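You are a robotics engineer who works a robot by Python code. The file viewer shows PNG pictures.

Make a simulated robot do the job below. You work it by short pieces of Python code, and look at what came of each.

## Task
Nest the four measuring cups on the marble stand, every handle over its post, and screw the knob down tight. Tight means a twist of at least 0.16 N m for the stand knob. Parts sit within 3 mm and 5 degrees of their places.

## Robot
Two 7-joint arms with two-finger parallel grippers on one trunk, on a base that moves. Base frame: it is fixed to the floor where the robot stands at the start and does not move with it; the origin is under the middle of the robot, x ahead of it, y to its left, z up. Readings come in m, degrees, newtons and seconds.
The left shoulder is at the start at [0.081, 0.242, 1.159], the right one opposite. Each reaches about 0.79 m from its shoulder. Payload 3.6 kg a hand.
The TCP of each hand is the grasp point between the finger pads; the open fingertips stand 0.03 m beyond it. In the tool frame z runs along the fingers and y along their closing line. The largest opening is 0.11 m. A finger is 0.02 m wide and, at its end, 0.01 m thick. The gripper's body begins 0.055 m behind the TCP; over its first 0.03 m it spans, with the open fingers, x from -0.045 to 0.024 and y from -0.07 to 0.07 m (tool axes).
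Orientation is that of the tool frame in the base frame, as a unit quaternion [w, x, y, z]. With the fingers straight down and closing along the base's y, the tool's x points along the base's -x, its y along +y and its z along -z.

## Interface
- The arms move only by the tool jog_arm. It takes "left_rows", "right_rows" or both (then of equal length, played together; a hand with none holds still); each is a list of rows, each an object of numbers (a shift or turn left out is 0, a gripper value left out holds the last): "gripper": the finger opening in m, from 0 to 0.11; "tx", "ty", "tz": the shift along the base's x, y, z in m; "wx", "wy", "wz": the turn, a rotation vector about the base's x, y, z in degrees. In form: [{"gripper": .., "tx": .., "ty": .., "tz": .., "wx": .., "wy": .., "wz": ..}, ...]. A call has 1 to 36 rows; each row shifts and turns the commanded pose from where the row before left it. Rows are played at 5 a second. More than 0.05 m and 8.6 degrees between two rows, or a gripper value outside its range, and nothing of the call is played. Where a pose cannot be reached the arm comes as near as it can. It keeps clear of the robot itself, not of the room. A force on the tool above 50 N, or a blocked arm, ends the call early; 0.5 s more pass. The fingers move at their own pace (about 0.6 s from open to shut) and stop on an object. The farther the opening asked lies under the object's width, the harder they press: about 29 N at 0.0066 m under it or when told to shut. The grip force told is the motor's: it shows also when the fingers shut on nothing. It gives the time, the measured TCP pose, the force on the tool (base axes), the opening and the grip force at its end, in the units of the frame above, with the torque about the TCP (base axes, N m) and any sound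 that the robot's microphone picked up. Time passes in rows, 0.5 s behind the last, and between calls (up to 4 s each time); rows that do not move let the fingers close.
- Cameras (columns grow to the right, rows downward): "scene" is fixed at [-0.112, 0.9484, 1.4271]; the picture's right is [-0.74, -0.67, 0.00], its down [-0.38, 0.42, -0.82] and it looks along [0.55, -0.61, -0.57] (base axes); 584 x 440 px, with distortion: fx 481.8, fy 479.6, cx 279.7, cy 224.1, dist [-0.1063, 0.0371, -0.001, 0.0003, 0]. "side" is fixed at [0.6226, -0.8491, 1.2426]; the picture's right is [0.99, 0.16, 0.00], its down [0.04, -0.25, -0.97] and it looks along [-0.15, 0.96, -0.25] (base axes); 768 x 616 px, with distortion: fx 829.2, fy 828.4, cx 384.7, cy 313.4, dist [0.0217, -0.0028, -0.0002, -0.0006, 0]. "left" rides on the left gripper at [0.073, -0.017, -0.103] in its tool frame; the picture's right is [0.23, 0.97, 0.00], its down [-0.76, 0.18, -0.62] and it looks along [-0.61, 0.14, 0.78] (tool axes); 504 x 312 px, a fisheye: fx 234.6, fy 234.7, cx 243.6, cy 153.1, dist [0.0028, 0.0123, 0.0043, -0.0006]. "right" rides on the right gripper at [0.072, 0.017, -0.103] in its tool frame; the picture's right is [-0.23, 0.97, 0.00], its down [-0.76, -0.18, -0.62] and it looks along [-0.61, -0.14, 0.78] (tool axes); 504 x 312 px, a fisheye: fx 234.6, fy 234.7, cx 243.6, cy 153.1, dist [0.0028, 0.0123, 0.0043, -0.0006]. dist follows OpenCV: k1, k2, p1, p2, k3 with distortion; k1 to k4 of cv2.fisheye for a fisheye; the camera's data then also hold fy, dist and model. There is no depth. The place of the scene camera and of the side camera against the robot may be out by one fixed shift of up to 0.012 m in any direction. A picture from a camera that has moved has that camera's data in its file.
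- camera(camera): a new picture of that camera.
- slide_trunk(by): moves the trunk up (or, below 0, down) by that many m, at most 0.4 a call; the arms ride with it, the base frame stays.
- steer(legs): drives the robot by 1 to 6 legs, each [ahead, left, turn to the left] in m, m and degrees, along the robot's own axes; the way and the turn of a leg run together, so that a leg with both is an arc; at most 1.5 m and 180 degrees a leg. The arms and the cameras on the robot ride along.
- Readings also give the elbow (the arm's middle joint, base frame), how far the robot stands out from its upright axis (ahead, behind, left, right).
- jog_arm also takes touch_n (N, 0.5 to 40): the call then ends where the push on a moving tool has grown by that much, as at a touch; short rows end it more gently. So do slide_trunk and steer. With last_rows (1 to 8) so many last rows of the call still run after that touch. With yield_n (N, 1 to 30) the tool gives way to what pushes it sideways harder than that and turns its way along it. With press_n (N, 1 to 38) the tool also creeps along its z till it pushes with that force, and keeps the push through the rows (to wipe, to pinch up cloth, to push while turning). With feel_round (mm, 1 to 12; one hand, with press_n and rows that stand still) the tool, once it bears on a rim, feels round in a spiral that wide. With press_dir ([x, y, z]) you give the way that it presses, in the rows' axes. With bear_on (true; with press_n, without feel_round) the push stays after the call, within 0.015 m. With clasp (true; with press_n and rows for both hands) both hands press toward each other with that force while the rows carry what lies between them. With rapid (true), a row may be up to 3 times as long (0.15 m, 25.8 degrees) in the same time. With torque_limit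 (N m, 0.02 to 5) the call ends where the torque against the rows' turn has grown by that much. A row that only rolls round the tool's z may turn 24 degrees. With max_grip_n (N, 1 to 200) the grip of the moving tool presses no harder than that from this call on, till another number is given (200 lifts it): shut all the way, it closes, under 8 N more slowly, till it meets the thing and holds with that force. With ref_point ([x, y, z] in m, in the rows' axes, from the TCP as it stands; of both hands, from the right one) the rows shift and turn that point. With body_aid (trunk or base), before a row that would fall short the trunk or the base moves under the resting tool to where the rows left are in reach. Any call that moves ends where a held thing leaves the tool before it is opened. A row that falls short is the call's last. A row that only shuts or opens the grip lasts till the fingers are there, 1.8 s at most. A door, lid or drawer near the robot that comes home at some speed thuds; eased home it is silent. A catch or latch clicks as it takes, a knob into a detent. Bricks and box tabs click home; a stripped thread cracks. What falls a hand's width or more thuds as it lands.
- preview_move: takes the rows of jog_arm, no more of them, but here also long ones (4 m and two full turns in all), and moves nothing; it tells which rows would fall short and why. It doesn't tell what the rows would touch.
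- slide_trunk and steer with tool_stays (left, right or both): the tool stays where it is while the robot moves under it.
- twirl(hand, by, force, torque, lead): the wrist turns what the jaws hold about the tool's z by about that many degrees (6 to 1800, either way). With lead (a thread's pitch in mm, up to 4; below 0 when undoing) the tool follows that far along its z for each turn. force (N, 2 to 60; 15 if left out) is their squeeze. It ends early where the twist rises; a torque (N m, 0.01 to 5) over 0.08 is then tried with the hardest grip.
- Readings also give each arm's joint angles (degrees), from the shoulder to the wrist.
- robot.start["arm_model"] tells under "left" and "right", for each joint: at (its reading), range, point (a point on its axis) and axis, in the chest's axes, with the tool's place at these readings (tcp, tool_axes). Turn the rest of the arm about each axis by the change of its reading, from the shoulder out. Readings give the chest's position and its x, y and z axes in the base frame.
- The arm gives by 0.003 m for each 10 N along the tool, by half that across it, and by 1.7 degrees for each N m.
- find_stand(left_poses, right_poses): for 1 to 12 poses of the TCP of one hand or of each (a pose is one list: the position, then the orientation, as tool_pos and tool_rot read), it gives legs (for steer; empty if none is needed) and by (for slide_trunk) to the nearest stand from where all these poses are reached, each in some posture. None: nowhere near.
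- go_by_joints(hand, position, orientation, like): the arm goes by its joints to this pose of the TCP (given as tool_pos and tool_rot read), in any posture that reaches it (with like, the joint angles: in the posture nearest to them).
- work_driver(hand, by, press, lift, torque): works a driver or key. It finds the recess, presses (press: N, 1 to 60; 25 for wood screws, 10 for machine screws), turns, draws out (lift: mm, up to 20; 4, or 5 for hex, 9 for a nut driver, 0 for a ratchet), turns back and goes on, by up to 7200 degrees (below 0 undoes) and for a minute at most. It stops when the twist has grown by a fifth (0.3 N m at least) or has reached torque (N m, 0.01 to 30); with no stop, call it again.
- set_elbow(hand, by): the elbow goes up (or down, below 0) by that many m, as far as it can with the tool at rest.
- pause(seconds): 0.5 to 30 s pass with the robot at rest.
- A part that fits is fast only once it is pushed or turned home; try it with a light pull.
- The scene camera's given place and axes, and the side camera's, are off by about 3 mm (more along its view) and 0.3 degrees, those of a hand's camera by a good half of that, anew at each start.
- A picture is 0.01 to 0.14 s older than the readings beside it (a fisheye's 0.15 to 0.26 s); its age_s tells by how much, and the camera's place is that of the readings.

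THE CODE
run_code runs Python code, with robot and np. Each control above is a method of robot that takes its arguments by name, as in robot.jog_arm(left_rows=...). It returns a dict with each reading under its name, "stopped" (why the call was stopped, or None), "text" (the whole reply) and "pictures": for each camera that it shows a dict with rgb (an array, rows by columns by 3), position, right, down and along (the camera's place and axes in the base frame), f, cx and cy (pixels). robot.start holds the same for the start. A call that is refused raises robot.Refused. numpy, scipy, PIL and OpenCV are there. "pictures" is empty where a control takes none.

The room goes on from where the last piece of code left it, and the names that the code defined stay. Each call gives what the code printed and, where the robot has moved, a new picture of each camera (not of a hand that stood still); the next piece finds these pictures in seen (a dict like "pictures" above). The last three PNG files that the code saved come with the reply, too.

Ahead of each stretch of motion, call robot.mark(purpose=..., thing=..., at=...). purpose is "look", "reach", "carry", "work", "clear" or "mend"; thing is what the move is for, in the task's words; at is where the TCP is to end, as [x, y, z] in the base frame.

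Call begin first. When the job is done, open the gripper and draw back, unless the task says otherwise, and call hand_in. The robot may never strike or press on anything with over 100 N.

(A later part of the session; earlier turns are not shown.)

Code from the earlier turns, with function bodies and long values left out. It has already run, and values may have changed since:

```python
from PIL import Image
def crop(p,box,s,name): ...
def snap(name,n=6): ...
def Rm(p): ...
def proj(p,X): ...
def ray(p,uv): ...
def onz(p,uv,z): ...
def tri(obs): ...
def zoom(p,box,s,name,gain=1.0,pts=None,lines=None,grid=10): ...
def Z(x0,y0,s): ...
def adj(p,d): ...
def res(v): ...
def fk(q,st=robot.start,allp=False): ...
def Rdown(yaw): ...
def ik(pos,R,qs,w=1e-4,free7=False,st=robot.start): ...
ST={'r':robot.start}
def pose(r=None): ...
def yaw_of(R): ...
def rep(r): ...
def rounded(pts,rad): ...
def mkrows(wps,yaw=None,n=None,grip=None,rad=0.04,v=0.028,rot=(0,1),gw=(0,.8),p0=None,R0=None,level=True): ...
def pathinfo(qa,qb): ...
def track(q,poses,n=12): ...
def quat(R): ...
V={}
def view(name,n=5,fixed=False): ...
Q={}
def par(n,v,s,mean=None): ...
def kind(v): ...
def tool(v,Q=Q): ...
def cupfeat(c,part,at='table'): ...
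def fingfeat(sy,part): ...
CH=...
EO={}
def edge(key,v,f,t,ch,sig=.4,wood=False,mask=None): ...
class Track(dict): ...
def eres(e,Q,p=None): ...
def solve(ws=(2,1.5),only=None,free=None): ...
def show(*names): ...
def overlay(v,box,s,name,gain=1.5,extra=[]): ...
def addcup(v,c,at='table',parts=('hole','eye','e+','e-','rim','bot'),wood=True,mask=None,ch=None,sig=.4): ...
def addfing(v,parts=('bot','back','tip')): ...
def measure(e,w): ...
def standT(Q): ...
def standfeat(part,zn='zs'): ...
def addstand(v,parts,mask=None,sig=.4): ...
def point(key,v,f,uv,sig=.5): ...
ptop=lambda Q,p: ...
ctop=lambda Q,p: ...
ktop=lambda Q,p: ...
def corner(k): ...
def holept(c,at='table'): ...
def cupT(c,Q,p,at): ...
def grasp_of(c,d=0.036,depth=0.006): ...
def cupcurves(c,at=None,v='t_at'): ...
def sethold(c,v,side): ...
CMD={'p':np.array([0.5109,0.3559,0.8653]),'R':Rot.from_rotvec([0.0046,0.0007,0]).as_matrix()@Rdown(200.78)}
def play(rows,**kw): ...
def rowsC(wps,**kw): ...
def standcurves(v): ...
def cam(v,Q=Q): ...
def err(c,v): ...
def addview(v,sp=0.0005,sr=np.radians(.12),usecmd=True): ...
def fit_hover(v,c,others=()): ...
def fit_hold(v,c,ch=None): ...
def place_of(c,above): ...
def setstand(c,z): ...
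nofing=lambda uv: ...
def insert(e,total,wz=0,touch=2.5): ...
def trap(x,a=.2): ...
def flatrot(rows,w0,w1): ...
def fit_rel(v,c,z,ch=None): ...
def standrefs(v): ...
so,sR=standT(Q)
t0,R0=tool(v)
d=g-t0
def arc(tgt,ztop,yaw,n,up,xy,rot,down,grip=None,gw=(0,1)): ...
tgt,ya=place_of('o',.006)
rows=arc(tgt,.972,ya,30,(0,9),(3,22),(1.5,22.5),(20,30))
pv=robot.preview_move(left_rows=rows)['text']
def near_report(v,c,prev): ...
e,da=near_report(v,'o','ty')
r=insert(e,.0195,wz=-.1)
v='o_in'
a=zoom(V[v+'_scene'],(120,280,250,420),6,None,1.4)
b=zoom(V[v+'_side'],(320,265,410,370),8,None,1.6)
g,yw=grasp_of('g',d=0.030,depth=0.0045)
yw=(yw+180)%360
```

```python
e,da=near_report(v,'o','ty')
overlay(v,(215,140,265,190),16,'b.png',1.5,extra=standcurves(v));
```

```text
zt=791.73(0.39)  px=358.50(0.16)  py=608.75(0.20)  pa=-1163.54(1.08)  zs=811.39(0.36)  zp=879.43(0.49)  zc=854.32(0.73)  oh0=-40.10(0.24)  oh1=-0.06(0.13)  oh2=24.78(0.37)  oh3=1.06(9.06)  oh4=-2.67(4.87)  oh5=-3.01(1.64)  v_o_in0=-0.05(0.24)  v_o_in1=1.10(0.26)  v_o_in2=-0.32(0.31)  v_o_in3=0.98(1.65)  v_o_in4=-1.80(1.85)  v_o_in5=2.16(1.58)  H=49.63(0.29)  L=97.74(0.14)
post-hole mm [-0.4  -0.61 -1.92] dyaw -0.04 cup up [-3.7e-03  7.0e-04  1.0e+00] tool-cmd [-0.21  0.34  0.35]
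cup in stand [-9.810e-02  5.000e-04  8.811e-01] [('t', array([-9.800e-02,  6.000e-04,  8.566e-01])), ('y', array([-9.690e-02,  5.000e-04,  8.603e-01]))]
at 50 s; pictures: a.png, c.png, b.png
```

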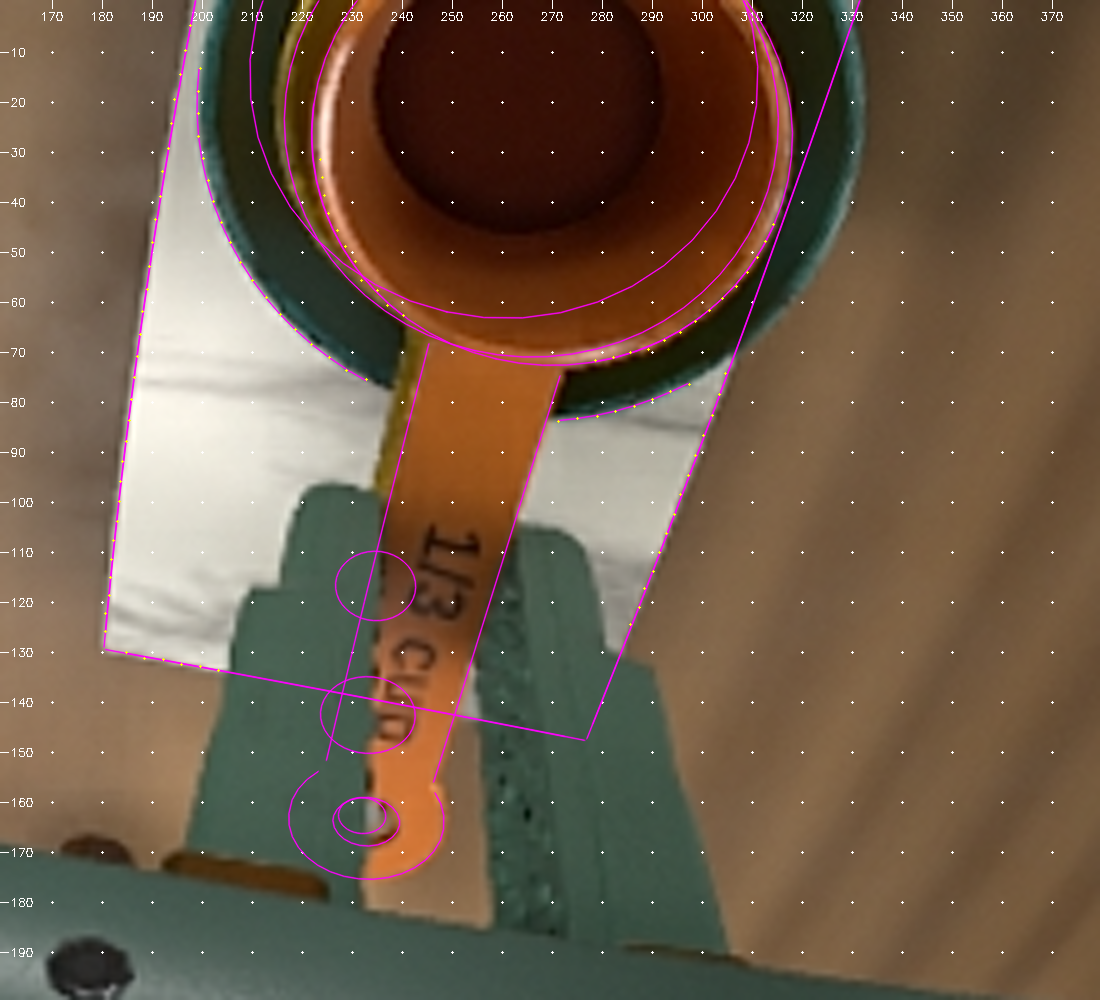

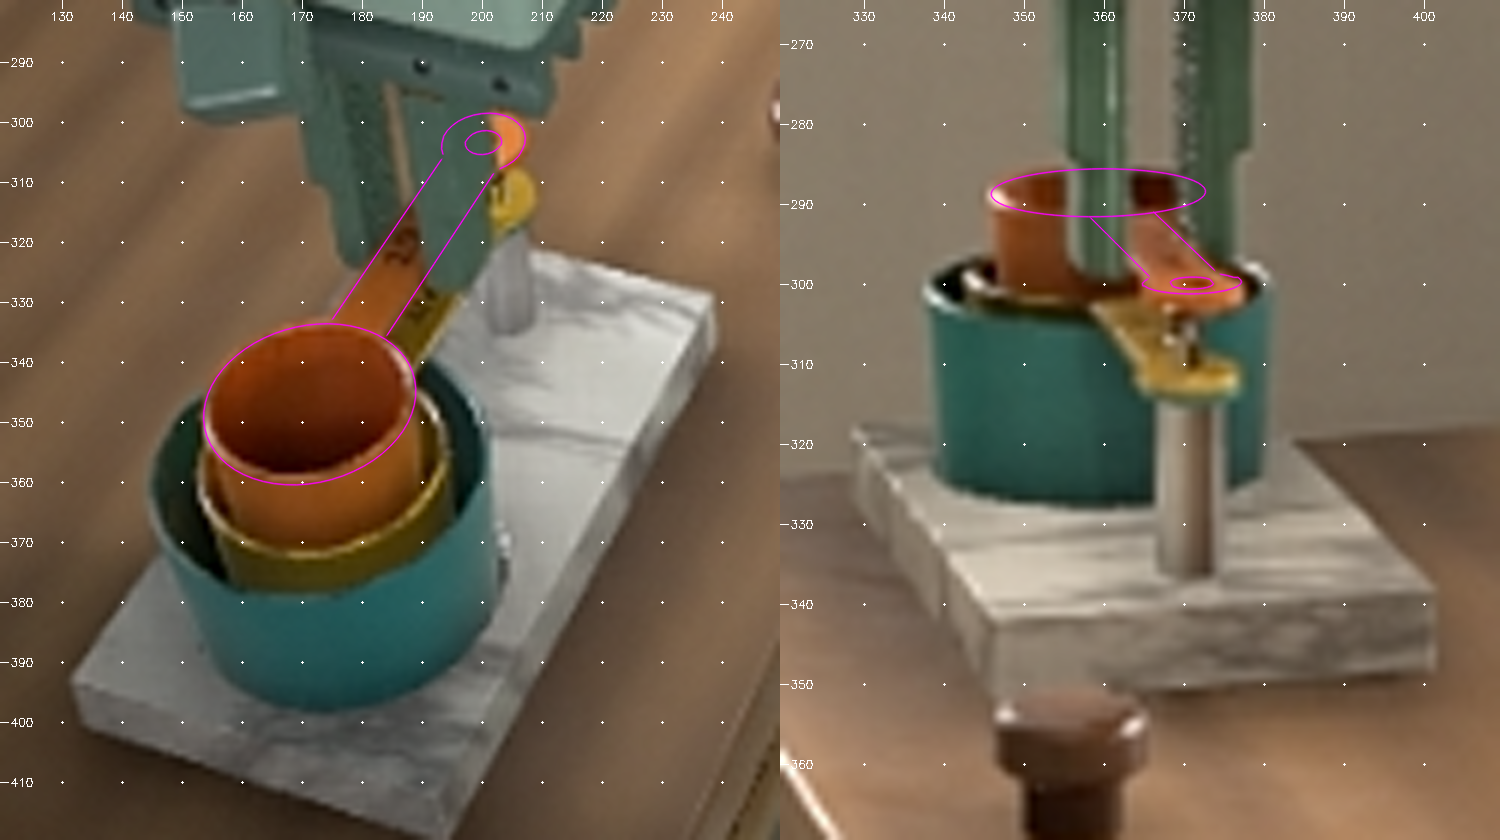

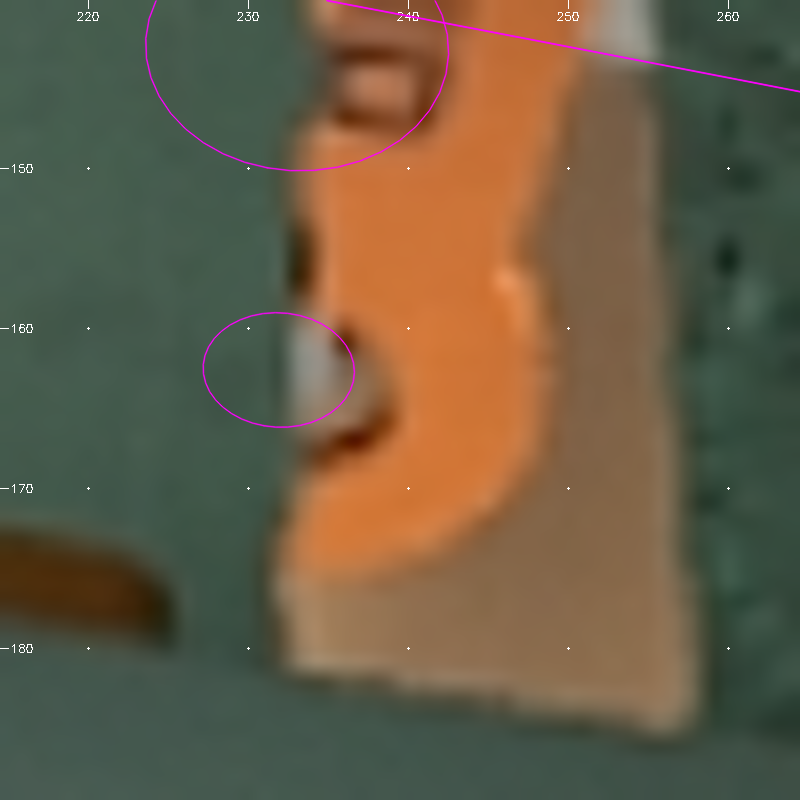

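```python
p0=CMD['p'].copy(); R0=CMD['R'].copy()
rows=[dict(tx=-.0008,ty=-.0007),dict(tz=-.001),dict(tz=-.002),dict(tz=-.003),dict(tz=-.003),dict(tz=-.003),dict(tz=-.003)]
r=play(rows,touch_n=3)
if r['stopped']: CMD['p'][:2]=p0[:2]+[-.0008,-.0007]; CMD['R']=R0
v='o_in2'; p=view(v,3,fixed=True); addview(v)
overlay(v,(160,0,380,200),5,'a.png',1.5,extra=cupcurves('o',v=v)+standcurves(v));
a=zoom(V[v+'_scene'],(120,280,250,420),6,None,1.4); b=zoom(V[v+'_side'],(320,265,410,370),8,None,1.6); Image.fromarray(np.hstack([a,b])).save('c.png')
```

```text
t 52.3 stop stopped in row 7 (left hand): the force on the tool changed by as much as was asked; the commanded pose now lies on the row's line, as far along as the tool got pos [0.3424 0.6459 0.8923] yaw 113.51 z [ 0.0017 -0.0011 -1.    ] open 0.015 gf 18.7 F [-1.1, -0.6, 2.1] T [-0.03, 0.07, 0.02] q [4.2, 59.5, 31.2, 83.6, 107.4, -137.2, -36.6] elbow [0.0923, 0.5198, 1.0113]
  >> left joints allow a turn about the tool's z of: [140.0, -220.0]
  >> stopped in row 7 (left hand): the force on the tool changed by as much as was asked; the commanded pose now lies on the row's line, as far along as the tool got
  reading-cmd mm [0. 0. 0.] deg [0. 0. 0.]
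at 52 s; pictures: scene, left, side, a.png, c.png
```

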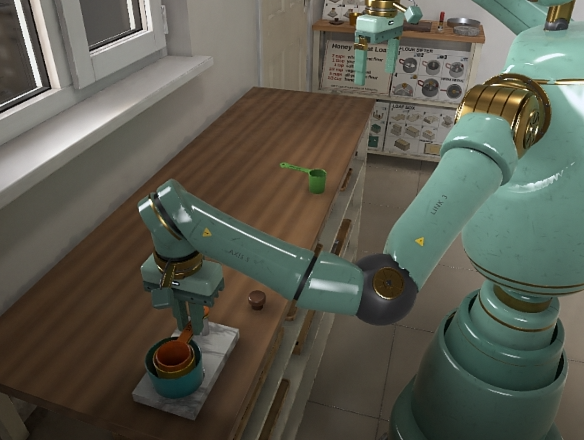

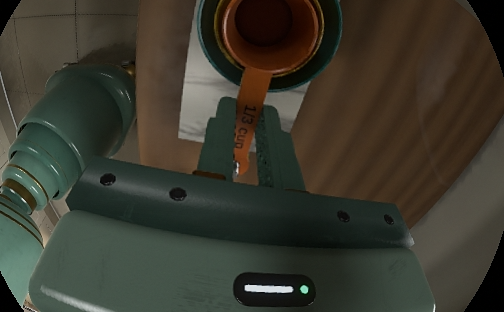

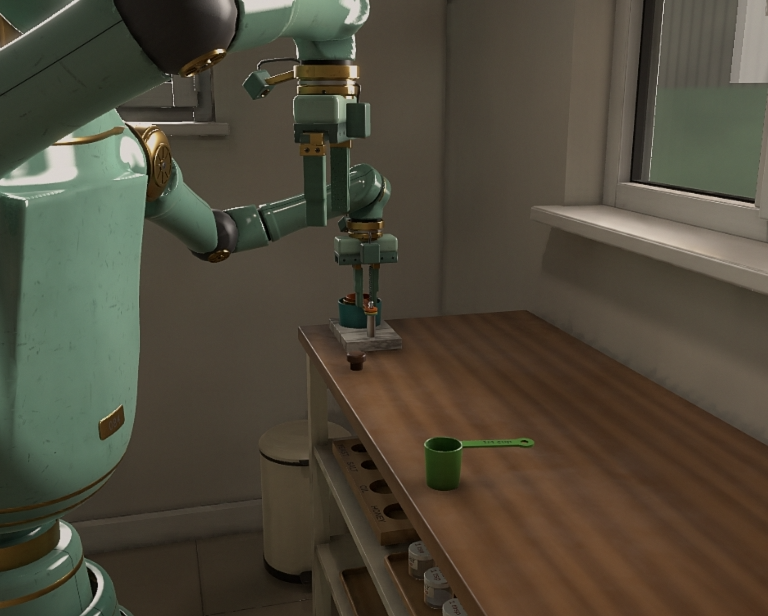

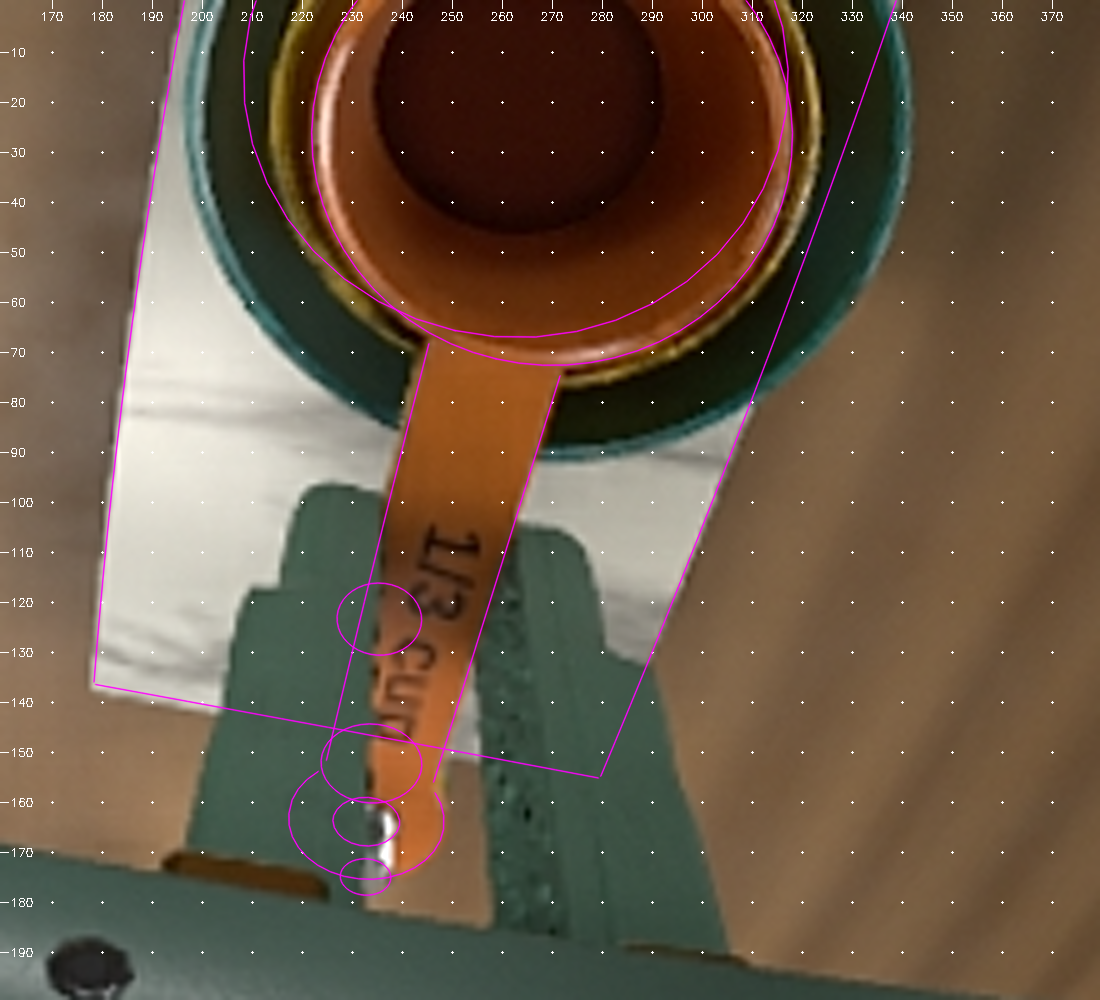

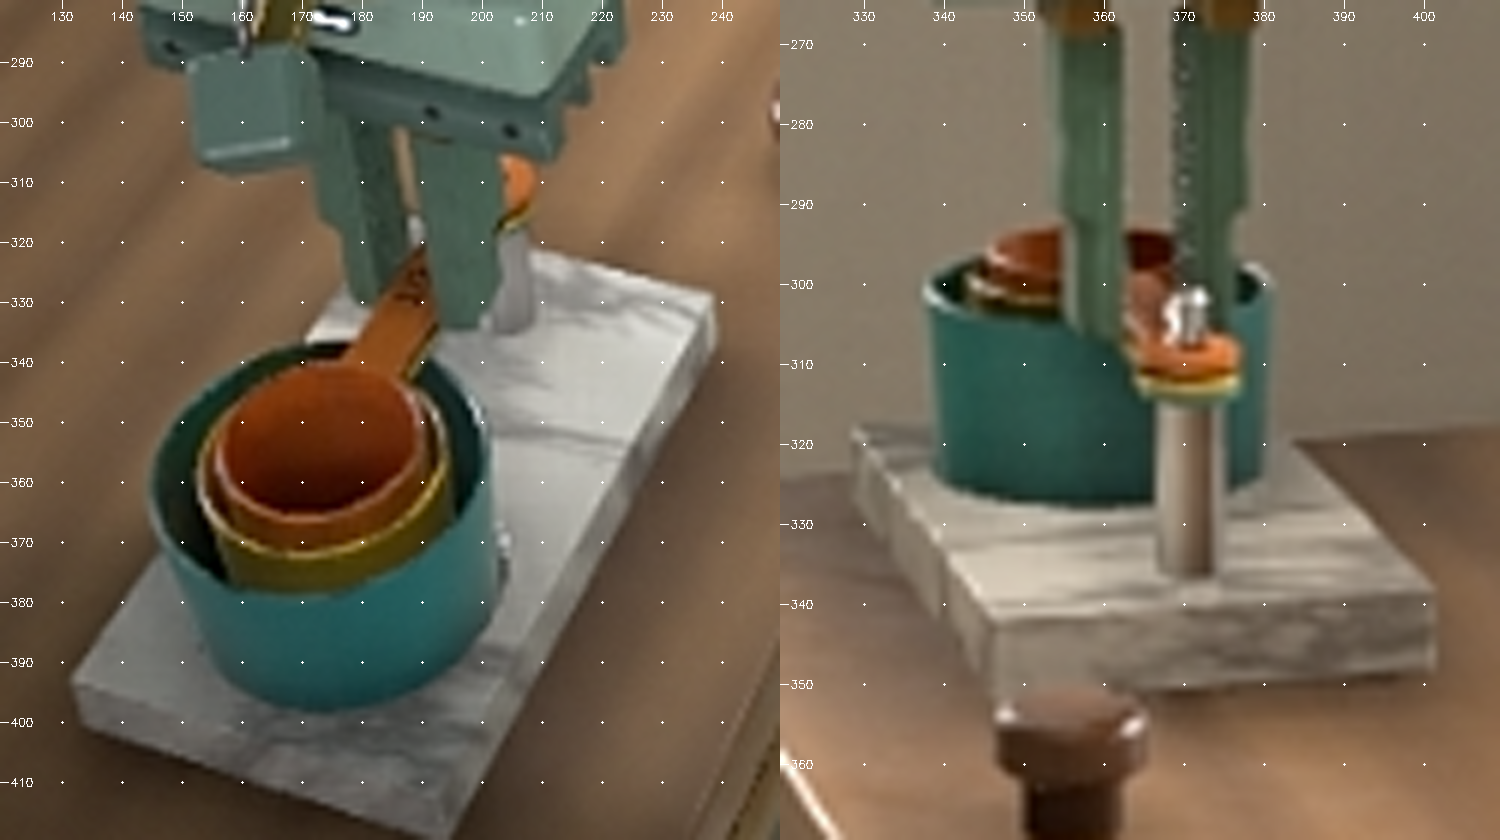

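```python
robot.mark(purpose='clear',thing='third measuring cup (orange)',at=CMD['p'].tolist())
r=play([dict(gripper=0.034)])
v='o_rel'; p=view(v,4); addview(v)
overlay(v,(160,0,380,200),5,'c.png',1.5,extra=standcurves(v));
g,yw=grasp_of('g',d=0.026,depth=0.0045); yw=(yw+180)%360; print(g,yw)
robot.mark(purpose='reach',thing='smallest measuring cup (green, 1/4 cup)',at=g.tolist())
rows=arc(g+[0,0,.022],.938,yw,27,(0,6),(3,27),(5,26),(12,27))
print(max(np.linalg.norm([w['tx'],w['ty'],w['tz']]) for w in rows))
pv=robot.preview_move(left_rows=rows+[dict(tz=-.023)])['text']; print(pv); assert 'every row' in pv
r=play(rows)
print(r['right_ft_force'],r['right_tool_pos'])
v='g_hov'; p=view(v,fixed=True); addview(v)
overlay(v,(130,0,504,200),4,'a.png',1.3,extra=cupcurves('g',v=v)+standcurves(v));
a=zoom(V[v+'_scene'],(120,290,250,430),6,None,1.4); b=zoom(V[v+'_side'],(320,265,410,370),8,None,1.6); Image.fromarray(np.hstack([a,b])).save('b.png')
```

```text
t 52.9 stop None pos [0.3421 0.6445 0.8902] yaw 113.51 z [ 0.0017 -0.0011 -1.    ] open 0.0341 gf 0.1 F [-0.1, -0.2, -1.0] T [-0.01, -0.01, 0.01] q [4.0, 59.5, 31.3, 83.8, 107.4, -137.2, -36.6] elbow [0.0918, 0.5175, 1.0123]
  >> left joints allow a turn about the tool's z of: [140.0, -220.0]
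  reading-cmd mm [-0.2 -0.6 -2.1] deg [-0.06 -0.1   0.23]
[0.6105231  0.08524161 0.8665827 ] 193.2695943082037
0.038869266639885706
every row is in reach
t 58.7 stop None pos [0.6117 0.0843 0.8886] yaw 193.33 z [-0.0022  0.0018 -1.    ] open 0.0341 gf 0.1 F [-0.3, -0.2, -0.2] T [-0.03, -0.01, 0.02] q [76.3, 5.7, -56.1, 55.6, 96.1, -124.3, 96.1] elbow [0.376, 0.2488, 1.0447]
  >> left joints allow a turn about the tool's z of: [260.0, -70.0]
  reading-cmd mm [ 1.2 -0.9  0. ] deg [0.1  0.13 0.06]
[-0.2, 0.4, 0.2] [0.4085, 0.0508, 1.1435]
at 59 s; pictures: scene, left, side, c.png, a.png, b.png
```

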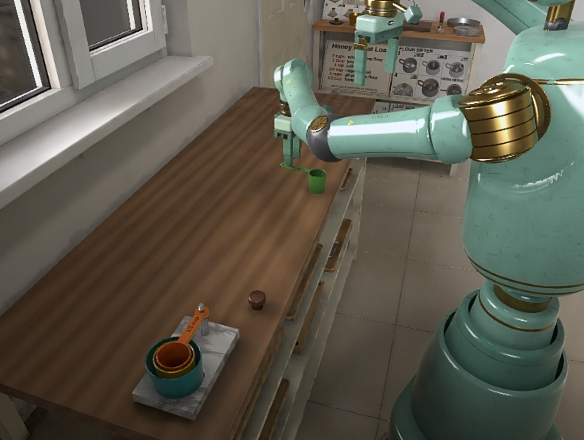

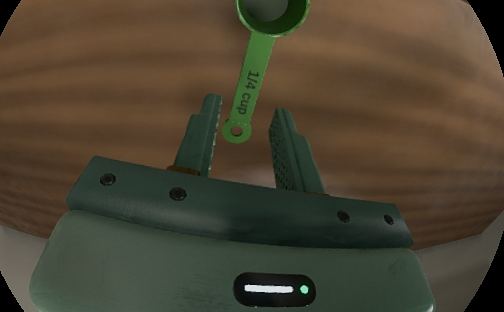

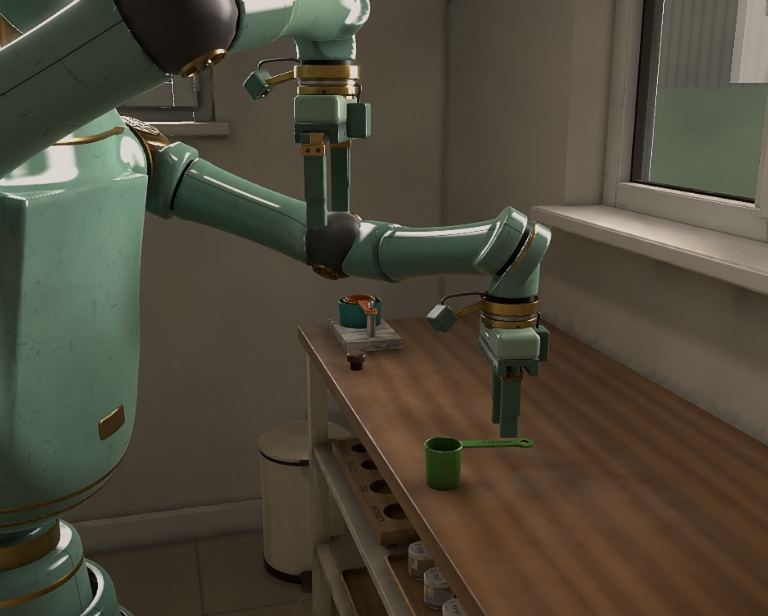

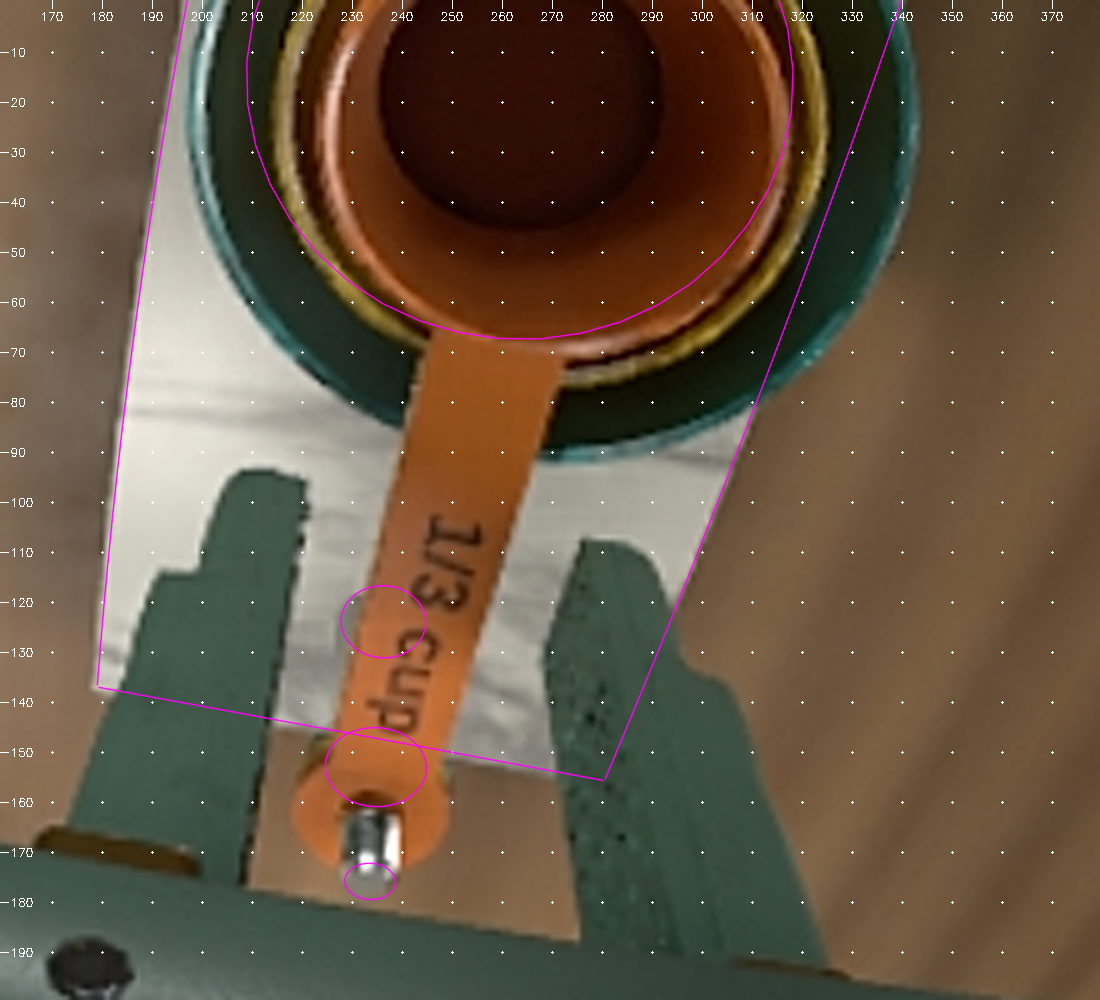

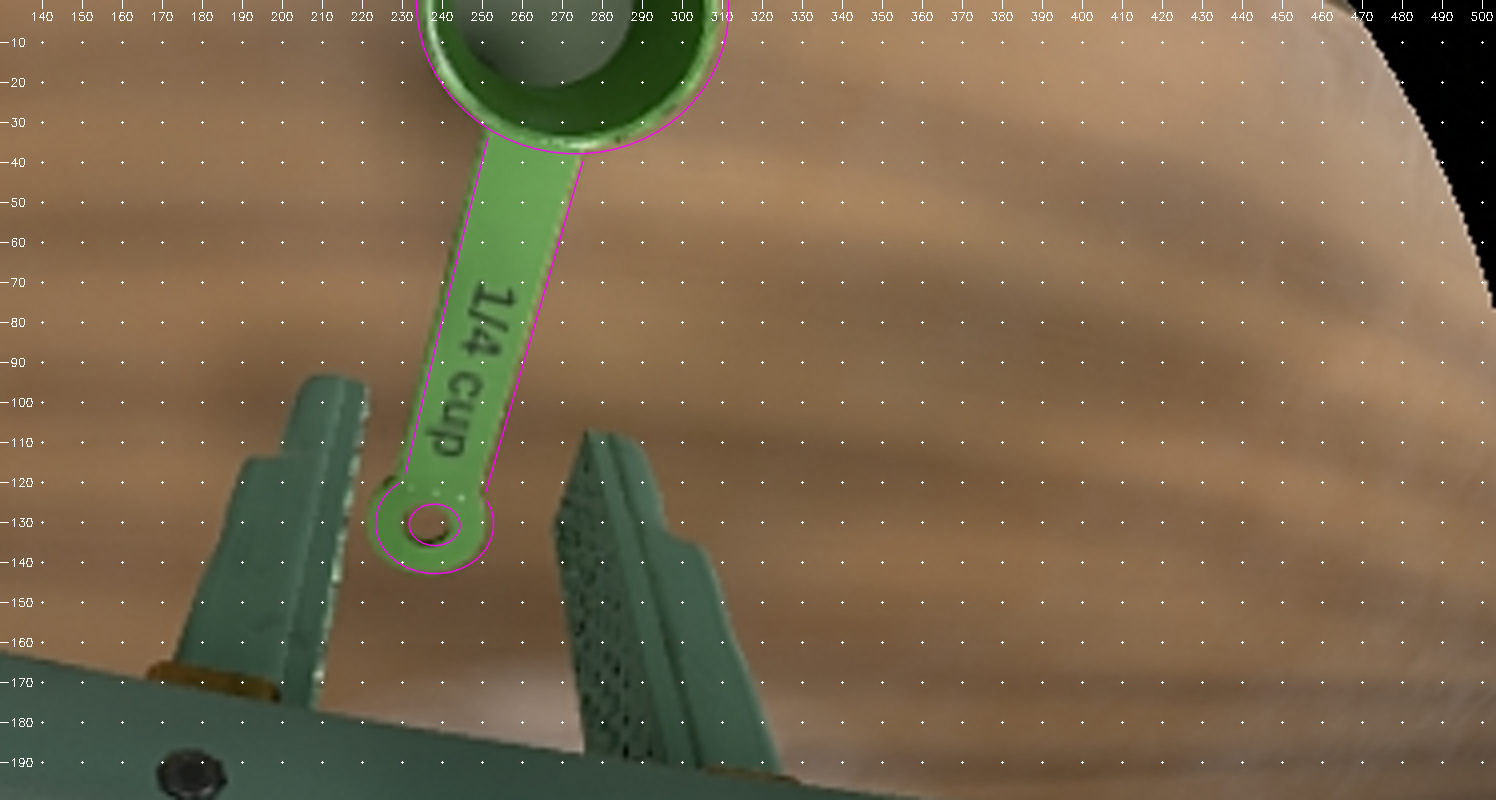

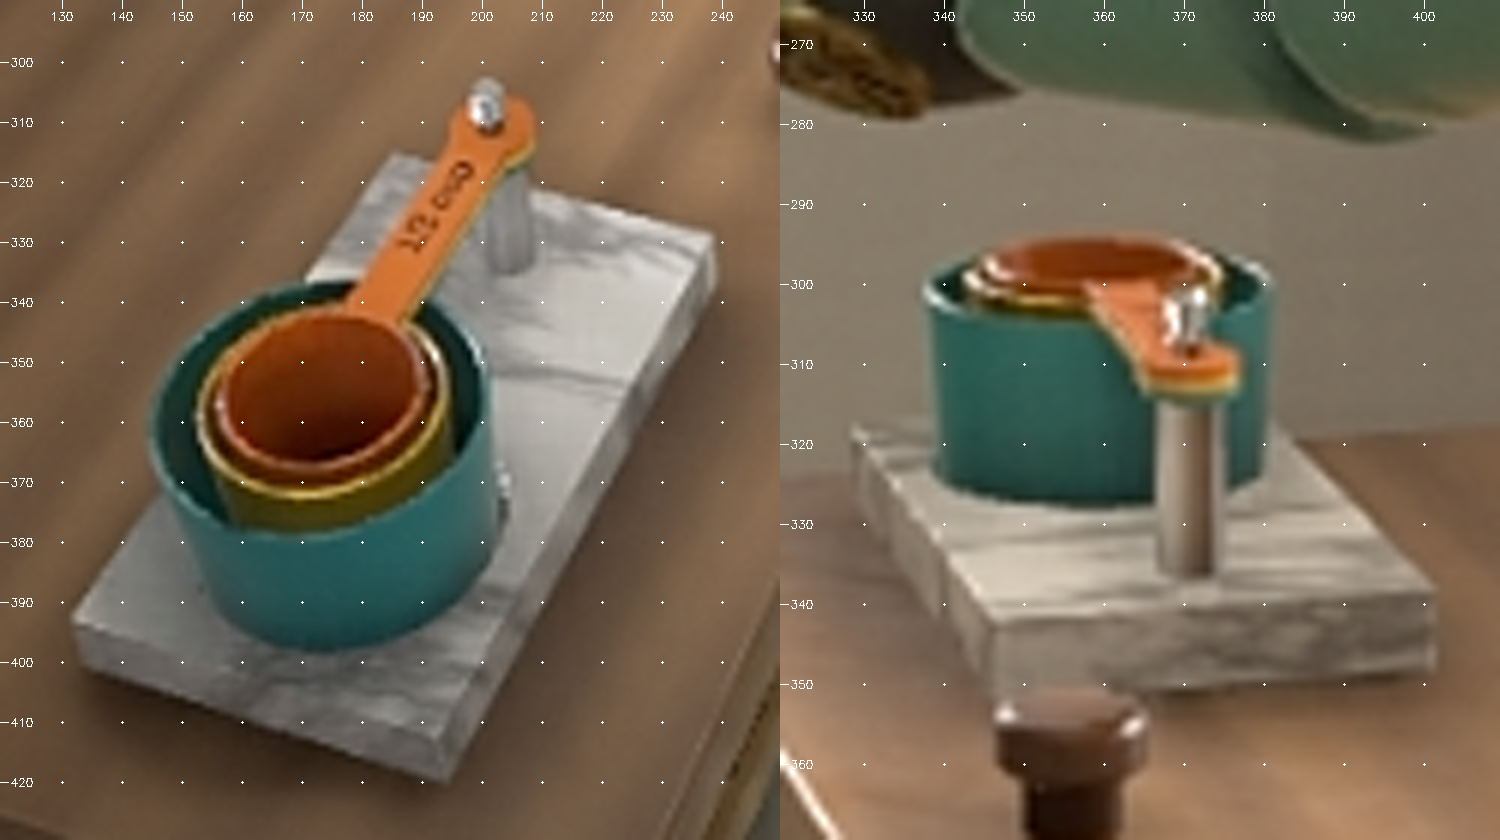

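```python
fit_rel('o_rel','o',.863,'o'); point('posto_rel','o_rel',ptop,[233.3,176.0],.5); solve((2.5,1.5),only='o_rel')
CH['g']=[-.85,1,0]
for k,e_ in EO.items():
    if e_['ch']=='g': e_['ch']='t'
fit_hover(v,'g')
so,sR=standT(Q); print([(c,(sR.T@(cupT(c,Q,None,'stand')[0]-so)).round(4)) for c in 'tyo'])
overlay(v,(130,0,380,200),4,'a.png',1.3)
g,yw=grasp_of('g',d=0.026,depth=0.0045); yw=(yw+180)%360; t0,R0=tool(v); d=g-t0; print(d,yw)
assert np.abs(d[:2]).max()<.003
rows=rowsC([CMD['p']+d],yaw=yaw_of(CMD['R'])%360+yw-yaw_of(R0)%360,n=4,grip=0.026)+[dict(gripper=0.0)]
r=play(rows,max_grip_n=20)
v='g_grip'; p=view(v); addview(v)
overlay(v,(150,0,370,200),5,'b.png',1.5,extra=cupcurves('g',v=v));
```

```text
left0=-1.24(0.13)  left1=1.64(0.23)  left2=-0.77(0.31)  left3=0.73(0.96)  left4=0.02(0.75)  left5=0.41(0.66)  zt=791.79(0.39)  gx=540.70(0.37)  gy=68.82(0.36)  ga=221.54(2.25)  gR=23.03(0.12)  gB=21.77(0.43)  gdH=0.29(0.25)  zs=811.46(0.35)  zp=879.11(0.45)  zc=854.32(0.73)  v_g_hov0=-0.92(0.35)  v_g_hov1=-0.07(0.34)  v_g_hov2=-0.38(0.37)  v_g_hov3=0.41(2.07)  v_g_hov4=0.76(2.04)  v_g_hov5=1.51(1.87)  H=49.58(0.29)  L=97.90(0.13)
hole in tool [-0.02571925 -0.00108912  0.04730267] dyaw -0.6874628438804393 tool-cmd [0.65 0.1  0.5 ]
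[('t', array([-9.790e-02,  7.000e-04,  8.571e-01])), ('y', array([-9.680e-02,  5.000e-04,  8.604e-01])), ('o', array([-9.740e-02,  4.000e-04,  8.618e-01]))]
[-0.00033149 -0.00072761 -0.02242045] 192.69333115074147
t 60.6 stop None pos [0.6109 0.0848 0.8657] yaw 192.40 z [-8.e-03 -9.e-04 -1.e+00] open 0.0152 gf 18.5 F [0.3, 0.2, 2.0] T [-0.01, 0.05, -0.02] q [74.6, 5.0, -56.4, 53.2, 92.5, -120.3, 91.6] elbow [0.3693, 0.2446, 1.0409]
  >> left joints allow a turn about the tool's z of: [260.0, -80.0]
  reading-cmd mm [ 0.7  0.3 -0.5] deg [-0.05  0.46 -0.18]
at 61 s; pictures: scene, left, side, a.png, b.png
```

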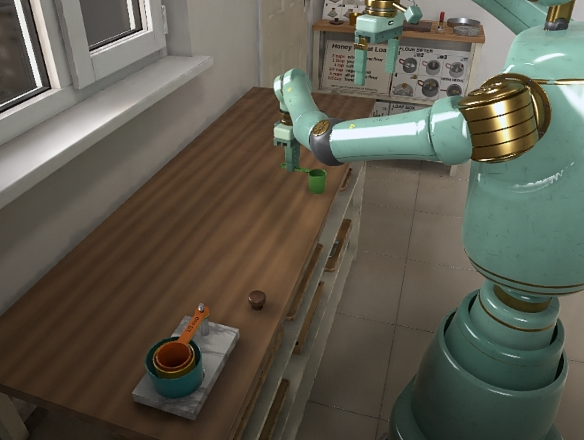

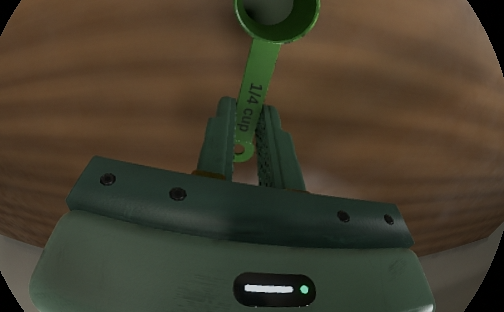

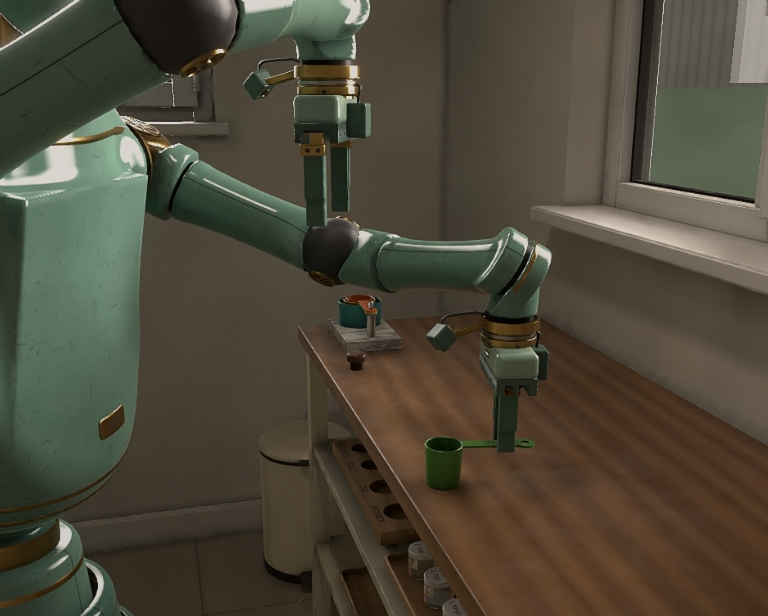

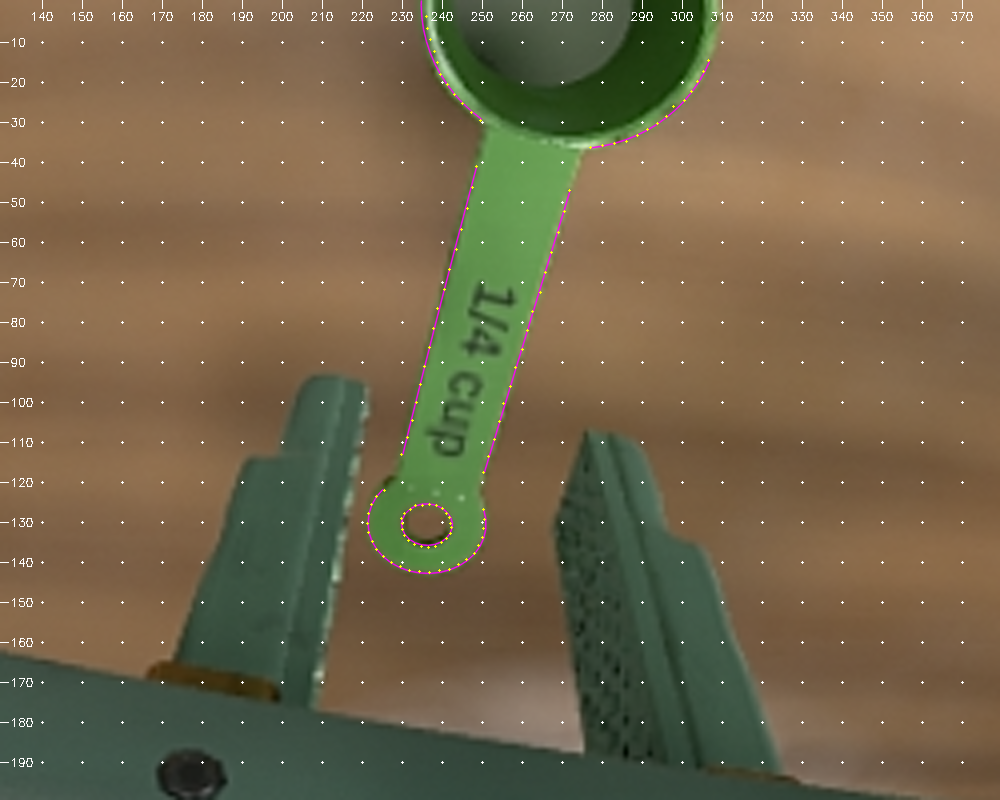

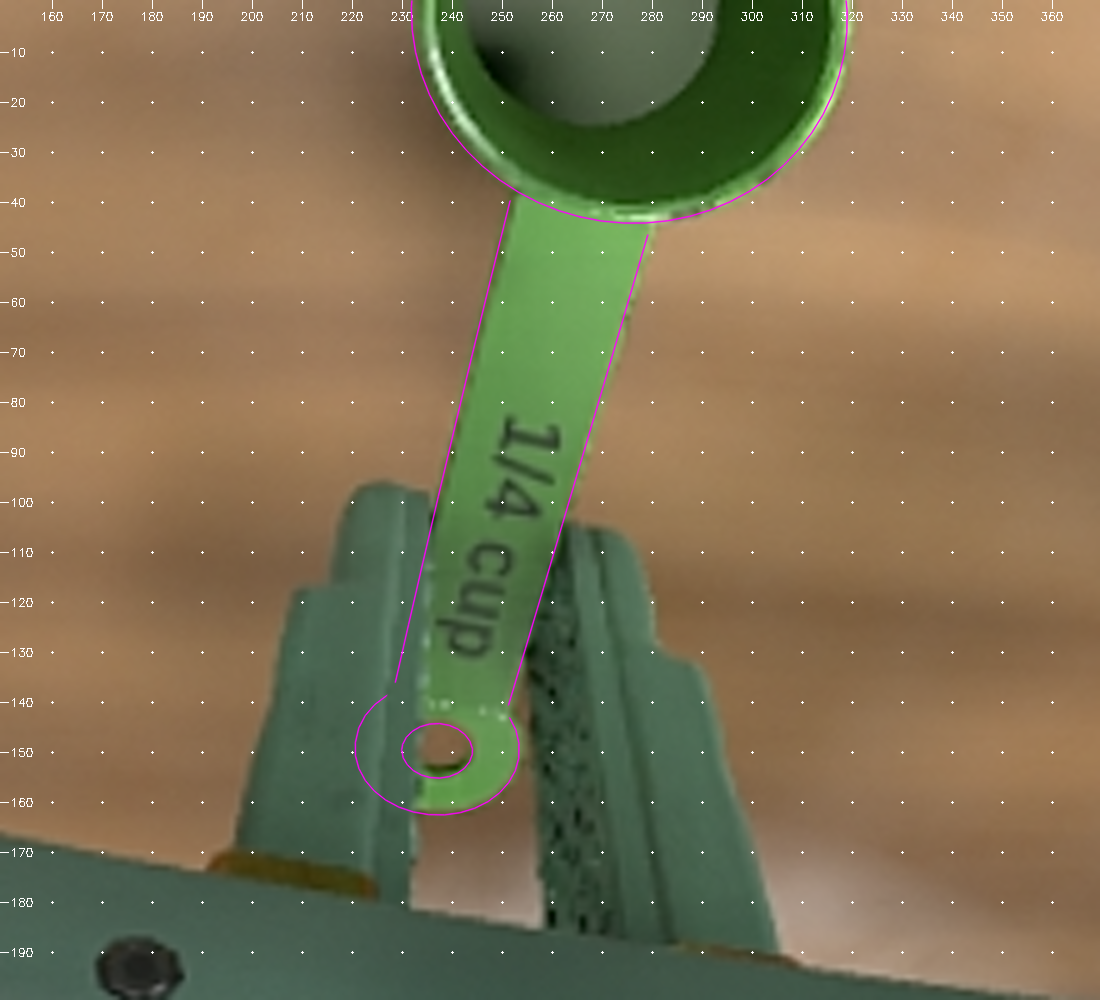

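```python
sethold('g',v,'cup'); fit_hold(v,'g')
solve((2.5,1.5),only=v); show(*[n for n in Q if n.startswith(('gh',))],'gR')
tgt,ya=place_of('g',.005); print(tgt,ya)
robot.mark(purpose='carry',thing='smallest measuring cup (green) into the third, handle over the post',at=[float(tgt[0]),float(tgt[1]),0.894])
rows=arc(tgt,.972,ya,33,(0,14),(2,24),(3,22),(22,33))
print(max(np.linalg.norm([w['tx'],w['ty'],w['tz']]) for w in rows))
pv=robot.preview_move(left_rows=rows)['text']; print(pv); assert 'every row' in pv
r=play(rows)
v='g_near'; p=view(v,fixed=True); addview(v)
e,da=near_report(v,'g','tyo')
overlay(v,(215,120,265,170),16,'b.png',1.5,extra=standcurves(v));
```

```text
hold [-2.60248937e-02  6.94878199e-05  2.39948118e-02] [-0.0026675  -0.0095574   0.00715224]
gh0=-25.79(0.24)  gh1=0.14(0.13)  gh2=24.43(0.37)  gh3=-4.43(9.34)  gh4=-17.73(6.30)  gh5=-3.15(1.81)  gR=22.89(0.10)
[0.34800796 0.63239795 0.908621  ] 113.52829622411735
0.04152388114885441
every row is in reach
t 67.5 stop None pos [0.3479 0.6324 0.909 ] yaw 113.67 z [-4.4e-03  5.0e-04 -1.0e+00] open 0.0152 gf 18.3 F [-0.5, 0.2, -1.2] T [0.01, -0.01, 0.0] q [29.8, 100.2, -43.1, 86.7, 124.8, -80.9, -54.3] elbow [0.0893, 0.5511, 1.2011]
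  >> left joints allow a turn about the tool's z of: [120.0, -260.0]
  reading-cmd mm [-0.1  0.   0.4] deg [0.03 0.25 0.14]
zt=791.86(0.36)  px=358.42(0.15)  py=608.77(0.18)  pa=-1163.36(1.01)  zs=811.54(0.33)  zp=879.17(0.43)  zc=854.39(0.72)  gh0=-25.70(0.22)  gh1=0.12(0.13)  gh2=24.35(0.35)  gh3=-4.06(9.29)  gh4=-17.34(6.05)  gh5=-3.20(1.72)  v_g_near0=0.26(0.23)  v_g_near1=1.09(0.23)  v_g_near2=0.72(0.31)  v_g_near3=0.12(1.64)  v_g_near4=-0.49(1.82)  v_g_near5=0.71(1.52)  H=49.57(0.29)  L=97.88(0.13)
post-hole mm [ 0.21 -0.28 -5.48] dyaw -0.15 cup up [-8.000e-04  1.660e-02  9.999e-01] tool-cmd [-0.17  0.11  0.43]
cup in stand [-9.820e-02 -3.000e-04  8.831e-01] [('t', array([-9.790e-02,  7.000e-04,  8.571e-01])), ('y', array([-9.680e-02,  5.000e-04,  8.605e-01])), ('o', array([-9.740e-02,  4.000e-04,  8.618e-01]))]
at 68 s; pictures: scene, left, side, a.png, c.png, b.png
```

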